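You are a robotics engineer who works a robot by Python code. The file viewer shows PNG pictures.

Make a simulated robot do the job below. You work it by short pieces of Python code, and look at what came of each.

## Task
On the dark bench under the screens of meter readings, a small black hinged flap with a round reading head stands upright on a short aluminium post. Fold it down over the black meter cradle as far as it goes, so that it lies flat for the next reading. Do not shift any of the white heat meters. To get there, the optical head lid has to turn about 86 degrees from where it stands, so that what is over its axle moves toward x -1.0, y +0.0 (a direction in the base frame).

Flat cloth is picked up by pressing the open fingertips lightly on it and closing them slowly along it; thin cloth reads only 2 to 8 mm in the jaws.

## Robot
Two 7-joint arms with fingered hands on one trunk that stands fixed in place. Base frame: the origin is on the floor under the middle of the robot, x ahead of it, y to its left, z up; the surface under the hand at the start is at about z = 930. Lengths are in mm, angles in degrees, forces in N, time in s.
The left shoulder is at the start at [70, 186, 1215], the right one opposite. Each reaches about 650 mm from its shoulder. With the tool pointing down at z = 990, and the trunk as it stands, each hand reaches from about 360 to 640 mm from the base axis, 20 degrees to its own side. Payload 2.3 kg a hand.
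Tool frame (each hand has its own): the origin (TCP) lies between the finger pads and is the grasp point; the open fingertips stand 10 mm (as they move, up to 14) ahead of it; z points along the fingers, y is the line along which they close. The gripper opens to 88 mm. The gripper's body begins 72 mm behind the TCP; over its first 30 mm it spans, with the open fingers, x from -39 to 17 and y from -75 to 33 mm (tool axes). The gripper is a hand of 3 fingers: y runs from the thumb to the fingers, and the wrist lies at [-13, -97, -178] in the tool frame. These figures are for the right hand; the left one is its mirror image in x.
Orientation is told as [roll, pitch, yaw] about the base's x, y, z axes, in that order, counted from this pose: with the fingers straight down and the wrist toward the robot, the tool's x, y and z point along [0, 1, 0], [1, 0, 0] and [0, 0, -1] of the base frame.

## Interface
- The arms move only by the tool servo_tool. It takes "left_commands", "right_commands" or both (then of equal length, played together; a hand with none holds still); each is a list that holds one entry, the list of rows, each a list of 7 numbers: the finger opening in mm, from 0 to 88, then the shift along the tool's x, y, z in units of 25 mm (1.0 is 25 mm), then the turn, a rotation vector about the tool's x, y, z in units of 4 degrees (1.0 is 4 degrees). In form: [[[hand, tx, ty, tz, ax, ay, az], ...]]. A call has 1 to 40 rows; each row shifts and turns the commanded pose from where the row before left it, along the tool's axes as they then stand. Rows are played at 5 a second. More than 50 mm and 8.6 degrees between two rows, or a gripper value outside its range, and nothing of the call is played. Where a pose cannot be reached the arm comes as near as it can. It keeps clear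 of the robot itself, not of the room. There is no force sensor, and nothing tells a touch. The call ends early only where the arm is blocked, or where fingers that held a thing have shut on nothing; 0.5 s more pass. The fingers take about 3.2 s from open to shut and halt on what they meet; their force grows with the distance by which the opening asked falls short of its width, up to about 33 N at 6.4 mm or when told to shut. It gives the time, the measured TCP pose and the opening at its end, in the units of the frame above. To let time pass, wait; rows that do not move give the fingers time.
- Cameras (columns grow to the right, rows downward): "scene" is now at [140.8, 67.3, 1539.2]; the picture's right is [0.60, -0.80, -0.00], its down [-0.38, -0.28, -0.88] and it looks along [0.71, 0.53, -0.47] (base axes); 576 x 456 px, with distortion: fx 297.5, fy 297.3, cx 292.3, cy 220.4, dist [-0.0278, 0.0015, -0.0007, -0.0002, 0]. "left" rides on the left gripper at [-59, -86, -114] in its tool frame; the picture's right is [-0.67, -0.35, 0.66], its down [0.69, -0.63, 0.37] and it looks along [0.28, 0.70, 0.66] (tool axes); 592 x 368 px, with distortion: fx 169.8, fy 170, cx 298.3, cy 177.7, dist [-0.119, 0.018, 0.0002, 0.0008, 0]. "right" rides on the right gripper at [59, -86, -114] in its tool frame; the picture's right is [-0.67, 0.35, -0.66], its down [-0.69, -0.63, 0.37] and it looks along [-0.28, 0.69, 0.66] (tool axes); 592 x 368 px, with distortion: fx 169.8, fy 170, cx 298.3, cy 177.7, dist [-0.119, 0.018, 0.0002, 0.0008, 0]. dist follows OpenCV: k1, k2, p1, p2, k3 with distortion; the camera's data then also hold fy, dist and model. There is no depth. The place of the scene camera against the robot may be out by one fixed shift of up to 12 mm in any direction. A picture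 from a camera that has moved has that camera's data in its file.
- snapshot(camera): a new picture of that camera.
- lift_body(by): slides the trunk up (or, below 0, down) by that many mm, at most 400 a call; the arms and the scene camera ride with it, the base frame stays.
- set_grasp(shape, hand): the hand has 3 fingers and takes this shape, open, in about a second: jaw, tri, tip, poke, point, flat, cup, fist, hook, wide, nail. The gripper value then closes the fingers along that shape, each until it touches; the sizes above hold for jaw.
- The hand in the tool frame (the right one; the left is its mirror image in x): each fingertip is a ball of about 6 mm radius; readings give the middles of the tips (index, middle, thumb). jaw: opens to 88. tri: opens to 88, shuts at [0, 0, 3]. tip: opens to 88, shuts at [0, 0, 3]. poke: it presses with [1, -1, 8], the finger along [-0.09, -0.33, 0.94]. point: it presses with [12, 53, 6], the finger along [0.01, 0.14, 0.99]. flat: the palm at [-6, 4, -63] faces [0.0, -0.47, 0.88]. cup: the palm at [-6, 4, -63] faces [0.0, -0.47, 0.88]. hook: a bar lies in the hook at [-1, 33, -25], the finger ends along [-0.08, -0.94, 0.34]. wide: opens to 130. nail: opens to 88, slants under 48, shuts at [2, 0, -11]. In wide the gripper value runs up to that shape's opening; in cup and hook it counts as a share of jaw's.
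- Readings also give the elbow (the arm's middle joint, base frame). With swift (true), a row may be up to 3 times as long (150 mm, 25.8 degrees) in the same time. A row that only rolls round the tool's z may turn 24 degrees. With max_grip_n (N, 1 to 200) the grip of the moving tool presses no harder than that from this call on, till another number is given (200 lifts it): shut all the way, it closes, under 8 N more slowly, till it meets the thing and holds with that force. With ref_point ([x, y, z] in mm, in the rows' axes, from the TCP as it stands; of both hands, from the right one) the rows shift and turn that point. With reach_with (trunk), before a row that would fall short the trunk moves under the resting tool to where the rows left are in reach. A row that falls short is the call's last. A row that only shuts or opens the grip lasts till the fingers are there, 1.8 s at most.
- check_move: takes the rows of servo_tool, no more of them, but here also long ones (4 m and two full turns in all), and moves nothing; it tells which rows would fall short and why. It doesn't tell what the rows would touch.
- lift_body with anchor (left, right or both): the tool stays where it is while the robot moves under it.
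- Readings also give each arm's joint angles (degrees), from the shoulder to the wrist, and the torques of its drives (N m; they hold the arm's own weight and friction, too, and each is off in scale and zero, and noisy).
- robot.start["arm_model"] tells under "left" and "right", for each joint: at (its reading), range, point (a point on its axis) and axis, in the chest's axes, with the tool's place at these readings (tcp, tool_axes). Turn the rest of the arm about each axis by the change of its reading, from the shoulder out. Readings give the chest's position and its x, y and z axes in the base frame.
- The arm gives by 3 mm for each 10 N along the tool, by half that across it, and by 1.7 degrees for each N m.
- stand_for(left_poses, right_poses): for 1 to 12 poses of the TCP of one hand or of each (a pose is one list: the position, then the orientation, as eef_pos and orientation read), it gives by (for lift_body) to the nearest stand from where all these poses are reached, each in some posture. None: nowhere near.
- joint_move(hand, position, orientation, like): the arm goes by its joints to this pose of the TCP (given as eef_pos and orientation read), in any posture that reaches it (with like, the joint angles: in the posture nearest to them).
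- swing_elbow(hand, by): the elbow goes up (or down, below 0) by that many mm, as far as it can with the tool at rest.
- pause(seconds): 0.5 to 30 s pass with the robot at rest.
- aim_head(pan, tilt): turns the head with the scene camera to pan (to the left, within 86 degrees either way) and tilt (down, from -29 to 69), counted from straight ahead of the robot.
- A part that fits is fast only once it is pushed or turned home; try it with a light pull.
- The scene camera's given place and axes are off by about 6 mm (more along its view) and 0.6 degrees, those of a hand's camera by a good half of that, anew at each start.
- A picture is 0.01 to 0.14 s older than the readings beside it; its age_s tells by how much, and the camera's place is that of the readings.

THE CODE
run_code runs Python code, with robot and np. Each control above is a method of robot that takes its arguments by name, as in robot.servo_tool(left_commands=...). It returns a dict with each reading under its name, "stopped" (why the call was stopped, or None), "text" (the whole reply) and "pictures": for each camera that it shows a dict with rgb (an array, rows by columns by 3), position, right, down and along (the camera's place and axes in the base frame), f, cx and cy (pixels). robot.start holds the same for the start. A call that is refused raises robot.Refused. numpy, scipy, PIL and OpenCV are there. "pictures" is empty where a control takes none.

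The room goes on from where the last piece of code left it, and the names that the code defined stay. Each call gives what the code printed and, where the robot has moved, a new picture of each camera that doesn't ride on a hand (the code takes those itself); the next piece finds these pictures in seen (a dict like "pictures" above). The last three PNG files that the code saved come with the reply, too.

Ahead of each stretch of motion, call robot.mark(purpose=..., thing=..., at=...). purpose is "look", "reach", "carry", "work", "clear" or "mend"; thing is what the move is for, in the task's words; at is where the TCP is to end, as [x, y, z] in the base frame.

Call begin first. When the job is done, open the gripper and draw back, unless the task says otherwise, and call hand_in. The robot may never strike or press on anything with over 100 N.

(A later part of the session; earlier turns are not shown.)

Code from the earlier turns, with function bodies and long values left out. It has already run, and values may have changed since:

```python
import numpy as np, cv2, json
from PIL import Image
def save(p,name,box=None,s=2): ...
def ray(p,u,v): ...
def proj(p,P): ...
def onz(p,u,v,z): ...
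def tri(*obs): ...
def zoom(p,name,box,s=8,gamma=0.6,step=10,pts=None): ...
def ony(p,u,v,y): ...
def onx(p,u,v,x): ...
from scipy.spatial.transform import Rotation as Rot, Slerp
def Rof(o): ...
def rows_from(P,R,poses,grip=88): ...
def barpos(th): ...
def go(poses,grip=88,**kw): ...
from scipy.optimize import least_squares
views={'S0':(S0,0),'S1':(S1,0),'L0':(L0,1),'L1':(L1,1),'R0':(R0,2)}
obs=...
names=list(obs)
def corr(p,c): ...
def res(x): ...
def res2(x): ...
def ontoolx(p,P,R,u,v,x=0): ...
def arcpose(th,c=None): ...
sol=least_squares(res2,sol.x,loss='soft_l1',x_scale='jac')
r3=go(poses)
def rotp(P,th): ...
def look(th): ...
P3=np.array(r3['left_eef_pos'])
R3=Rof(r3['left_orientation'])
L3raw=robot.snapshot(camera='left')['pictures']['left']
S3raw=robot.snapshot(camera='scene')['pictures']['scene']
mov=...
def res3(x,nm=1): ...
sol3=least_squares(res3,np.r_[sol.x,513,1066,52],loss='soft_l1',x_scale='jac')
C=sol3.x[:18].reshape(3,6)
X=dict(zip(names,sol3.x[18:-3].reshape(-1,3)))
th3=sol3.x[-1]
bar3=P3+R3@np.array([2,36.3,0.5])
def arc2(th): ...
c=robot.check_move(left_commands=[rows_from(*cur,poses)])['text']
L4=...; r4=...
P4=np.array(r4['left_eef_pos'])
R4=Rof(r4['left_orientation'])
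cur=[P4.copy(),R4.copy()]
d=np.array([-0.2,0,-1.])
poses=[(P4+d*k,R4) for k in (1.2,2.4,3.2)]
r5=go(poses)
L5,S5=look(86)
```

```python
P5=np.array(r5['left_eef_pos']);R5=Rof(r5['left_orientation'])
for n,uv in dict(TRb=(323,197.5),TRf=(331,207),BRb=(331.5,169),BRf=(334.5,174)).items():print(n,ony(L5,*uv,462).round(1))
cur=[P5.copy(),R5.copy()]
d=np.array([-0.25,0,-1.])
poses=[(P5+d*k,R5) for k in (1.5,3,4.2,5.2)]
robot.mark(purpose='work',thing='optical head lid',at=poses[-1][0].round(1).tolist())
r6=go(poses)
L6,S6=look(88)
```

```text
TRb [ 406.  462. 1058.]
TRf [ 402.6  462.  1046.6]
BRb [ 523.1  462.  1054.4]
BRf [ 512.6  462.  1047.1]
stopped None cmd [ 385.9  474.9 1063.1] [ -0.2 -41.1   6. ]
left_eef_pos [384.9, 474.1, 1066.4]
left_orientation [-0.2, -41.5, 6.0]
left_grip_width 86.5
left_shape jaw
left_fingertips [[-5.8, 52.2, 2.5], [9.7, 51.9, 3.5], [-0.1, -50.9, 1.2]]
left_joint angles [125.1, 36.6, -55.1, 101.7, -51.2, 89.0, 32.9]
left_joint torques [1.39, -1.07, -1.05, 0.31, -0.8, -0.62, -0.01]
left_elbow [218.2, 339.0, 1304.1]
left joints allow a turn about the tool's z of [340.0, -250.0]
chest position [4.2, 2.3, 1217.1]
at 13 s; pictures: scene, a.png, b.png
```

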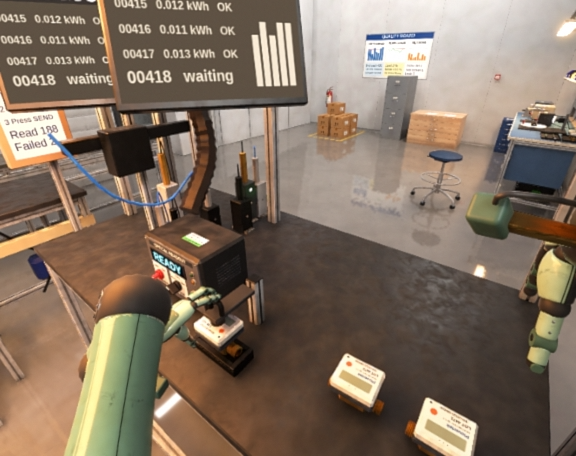

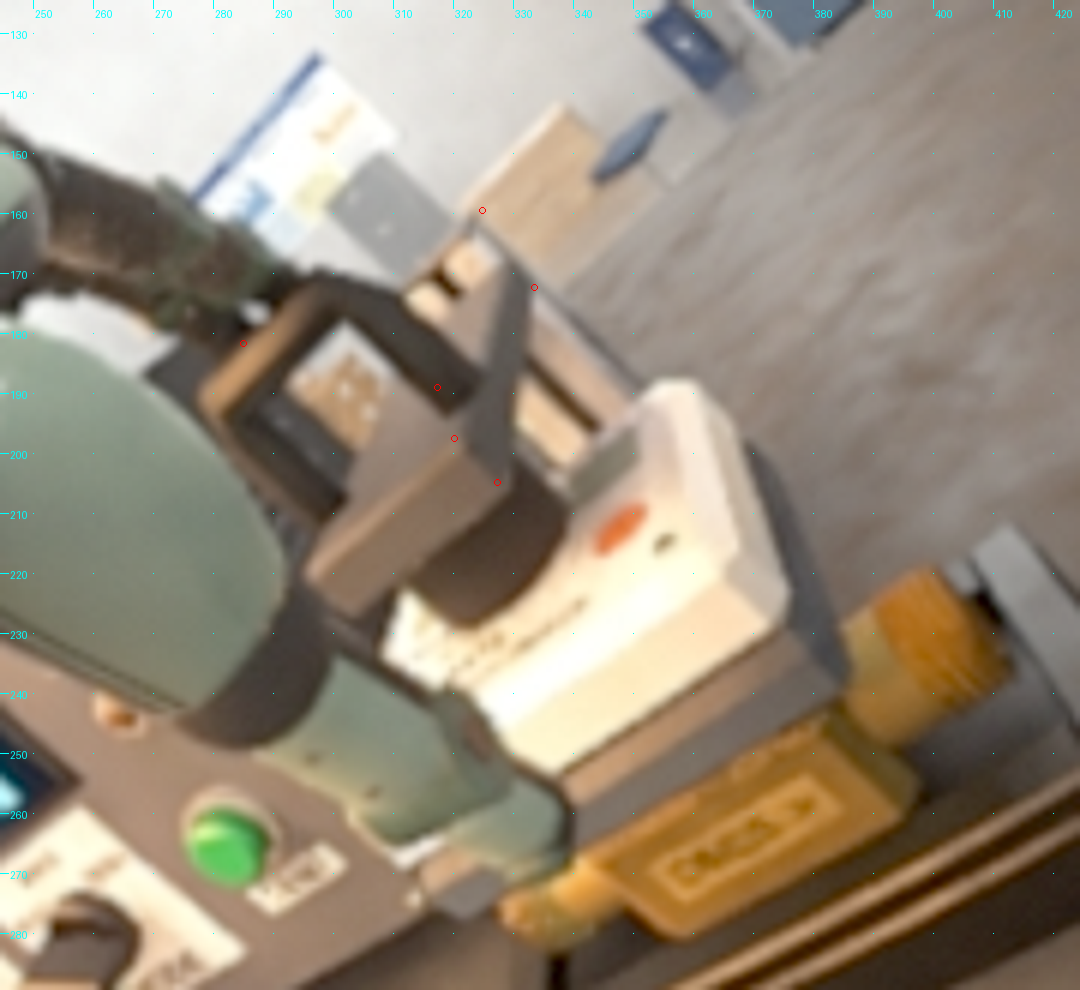

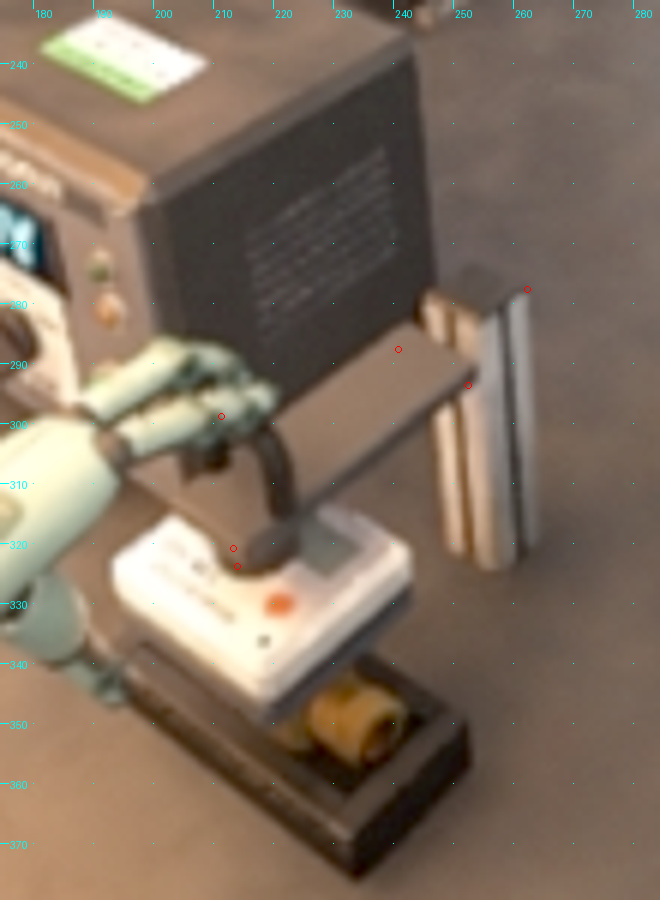

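```python
P6=np.array(r6['left_eef_pos']);R6=Rof(r6['left_orientation'])
cur=[P6.copy(),R6.copy()]
end=np.array([320,480,1175.]);ctrl=P6+[0,0,70]
poses=[]
for t in np.linspace(0,1,9)[1:]:
    s=t*t*(3-2*t);poses.append(((1-s)**2*P6+2*s*(1-s)*ctrl+s*s*end,R6))
c=robot.check_move(left_commands=[rows_from(*cur,poses)])['text'];print(c)
if 'every row' in c:
    robot.mark(purpose='clear',thing='optical head lid',at=end.tolist())
    r7=go(poses)
    L7=corr(robot.snapshot(camera='left')['pictures']['left'],C[1]);S7=corr(robot.snapshot(camera='scene')['pictures']['scene'],C[0])
    mp=[rotp(X[n],88) for n in ('flapTRf','flapTRb','flapBR')]+[X['postFRt'],X['red'],X['blk']]
    zoom(L7,'a.png',(310,195,440,310),8,pts=mp);zoom(S7,'b.png',(175,230,490,456),3,step=50,pts=mp+[X['m2red'],X['m3red']])
```

```text
every row is in reach
left fingertips at the last pose, as now bent (base frame): [[361.0, 479.0, 1206.0], [361.0, 493.0, 1204.0], [284.0, 477.0, 1139.0]]
stopped None cmd [ 320.  480. 1175.] [ -0.2 -41.5   6. ]
left_eef_pos [321.6, 480.5, 1172.7]
left_orientation [-0.2, -40.9, 6.0]
left_grip_width 86.8
left_shape jaw
left_fingertips [[-5.1, 45.5, 2.4], [8.8, 49.4, 2.7], [-0.1, -50.9, 1.2]]
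left_joint angles [142.9, 26.8, -82.9, 109.7, -66.1, 97.6, 46.1]
left_joint torques [3.33, -4.08, -1.5, -1.2, 0.37, 0.43, 0.1]
left_elbow [189.9, 312.2, 1368.3]
left joints allow a turn about the tool's z of [250.0, -90.0]
chest position [3.4, 3.6, 1216.4]
at 15 s; pictures: scene, a.png, b.png
```

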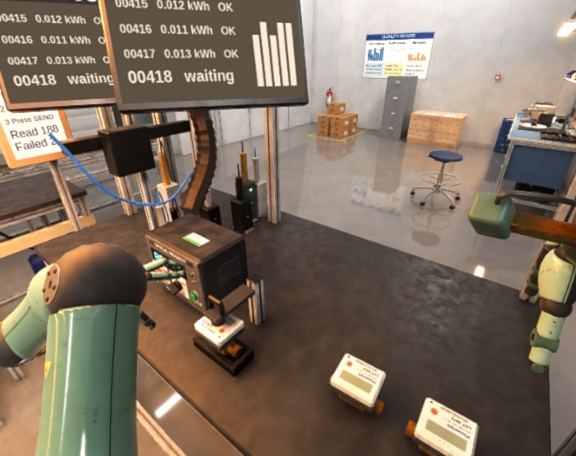

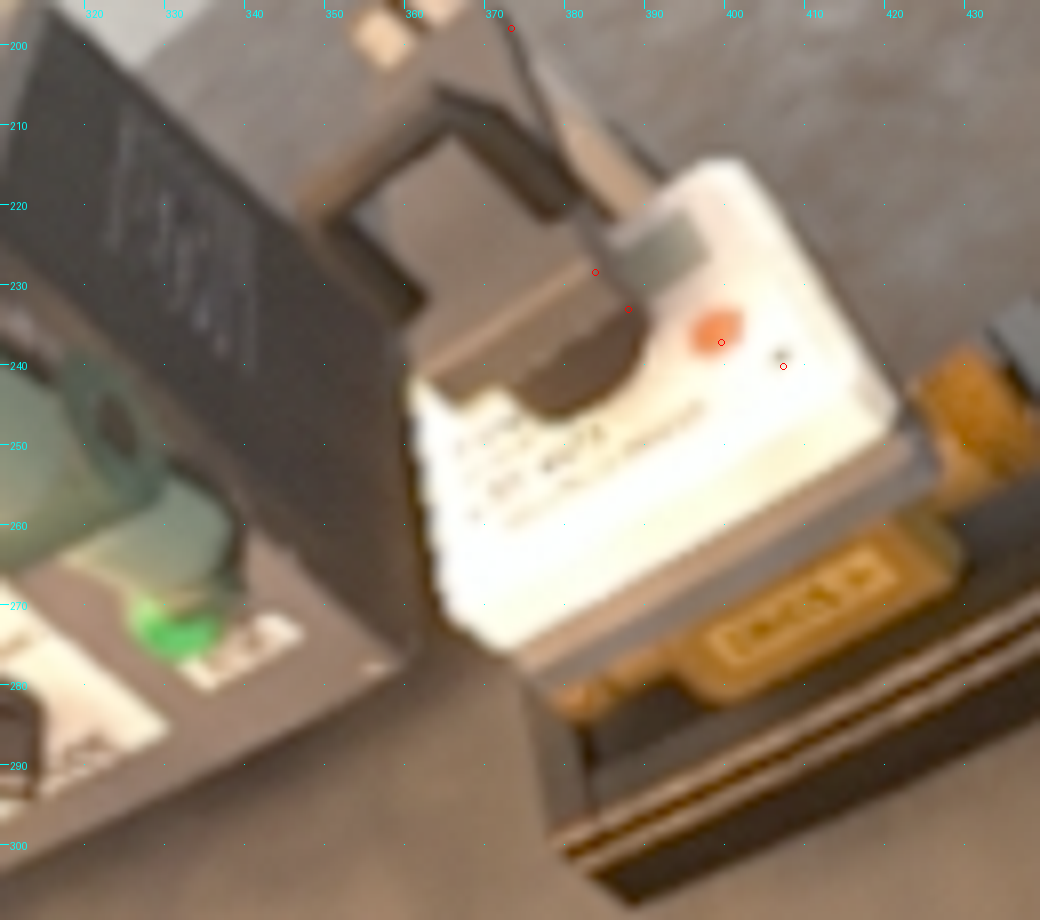

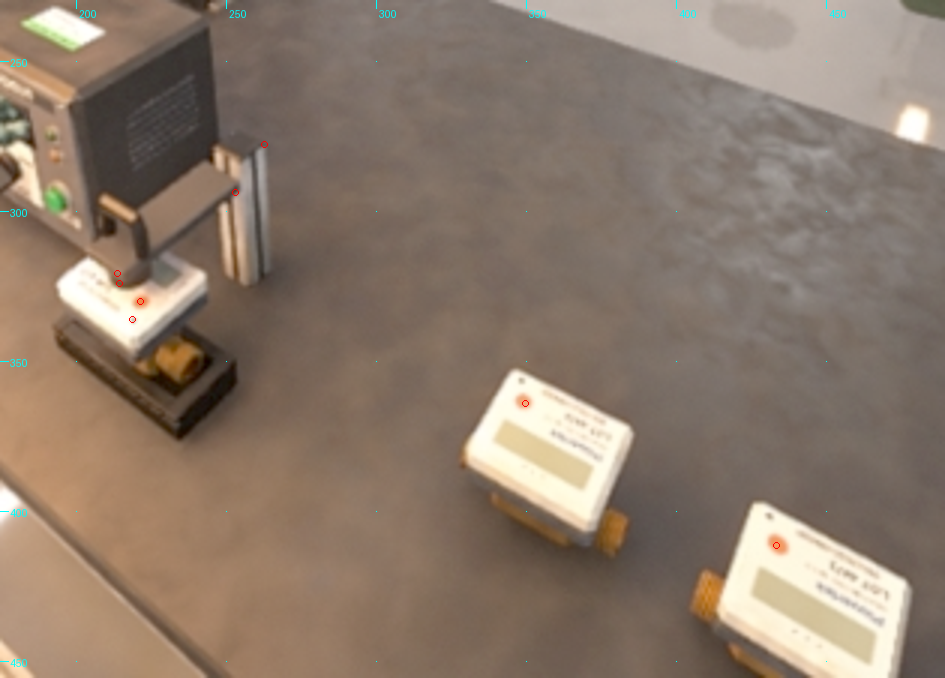

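```python
zoom(S6,'a.png',(190,275,265,345),8);zoom(S7,'b.png',(190,275,265,345),8)
a=Image.open('a.png');b=Image.open('b.png');im=Image.new('RGB',(a.width*2,a.height));im.paste(a,(0,0));im.paste(b,(a.width,0))
import os;os.remove('a.png');os.remove('b.png');im.save('c.png')
print(tri((L7,382.3,225.8),(L6,320.5,196)),tri((L7,387.5,232),(L6,328.5,205)))
```

```text
(array([ 404.8,  463. , 1059.2]), [0.4, 0.4]) (array([ 403.1,  463.4, 1047.7]), [0.3, 0.3])
at 15 s; pictures: c.png
```

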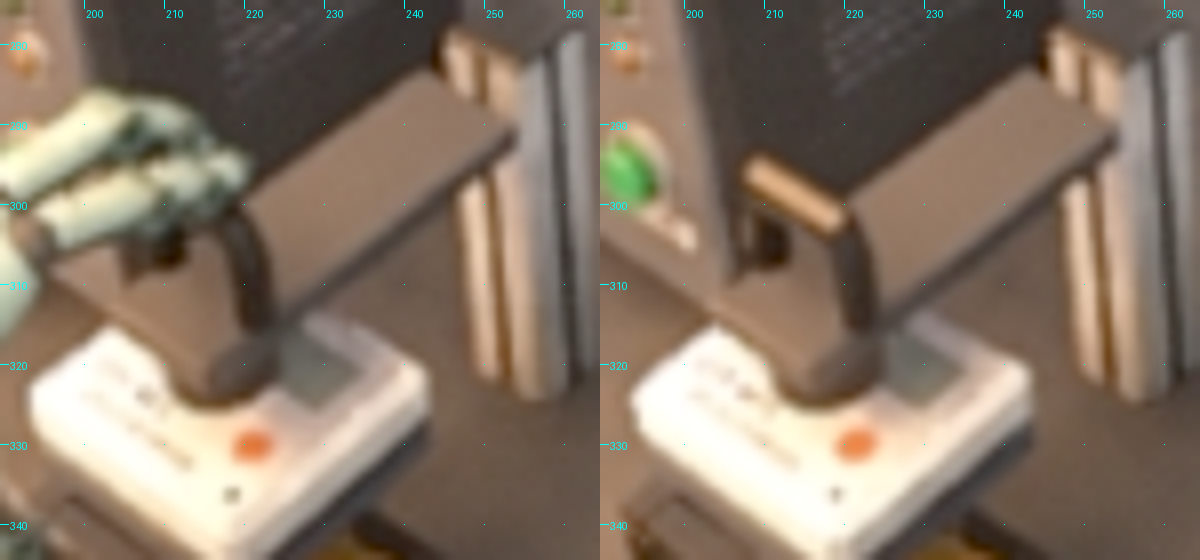

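Request:
hand_in()

```text
Handed in.
```

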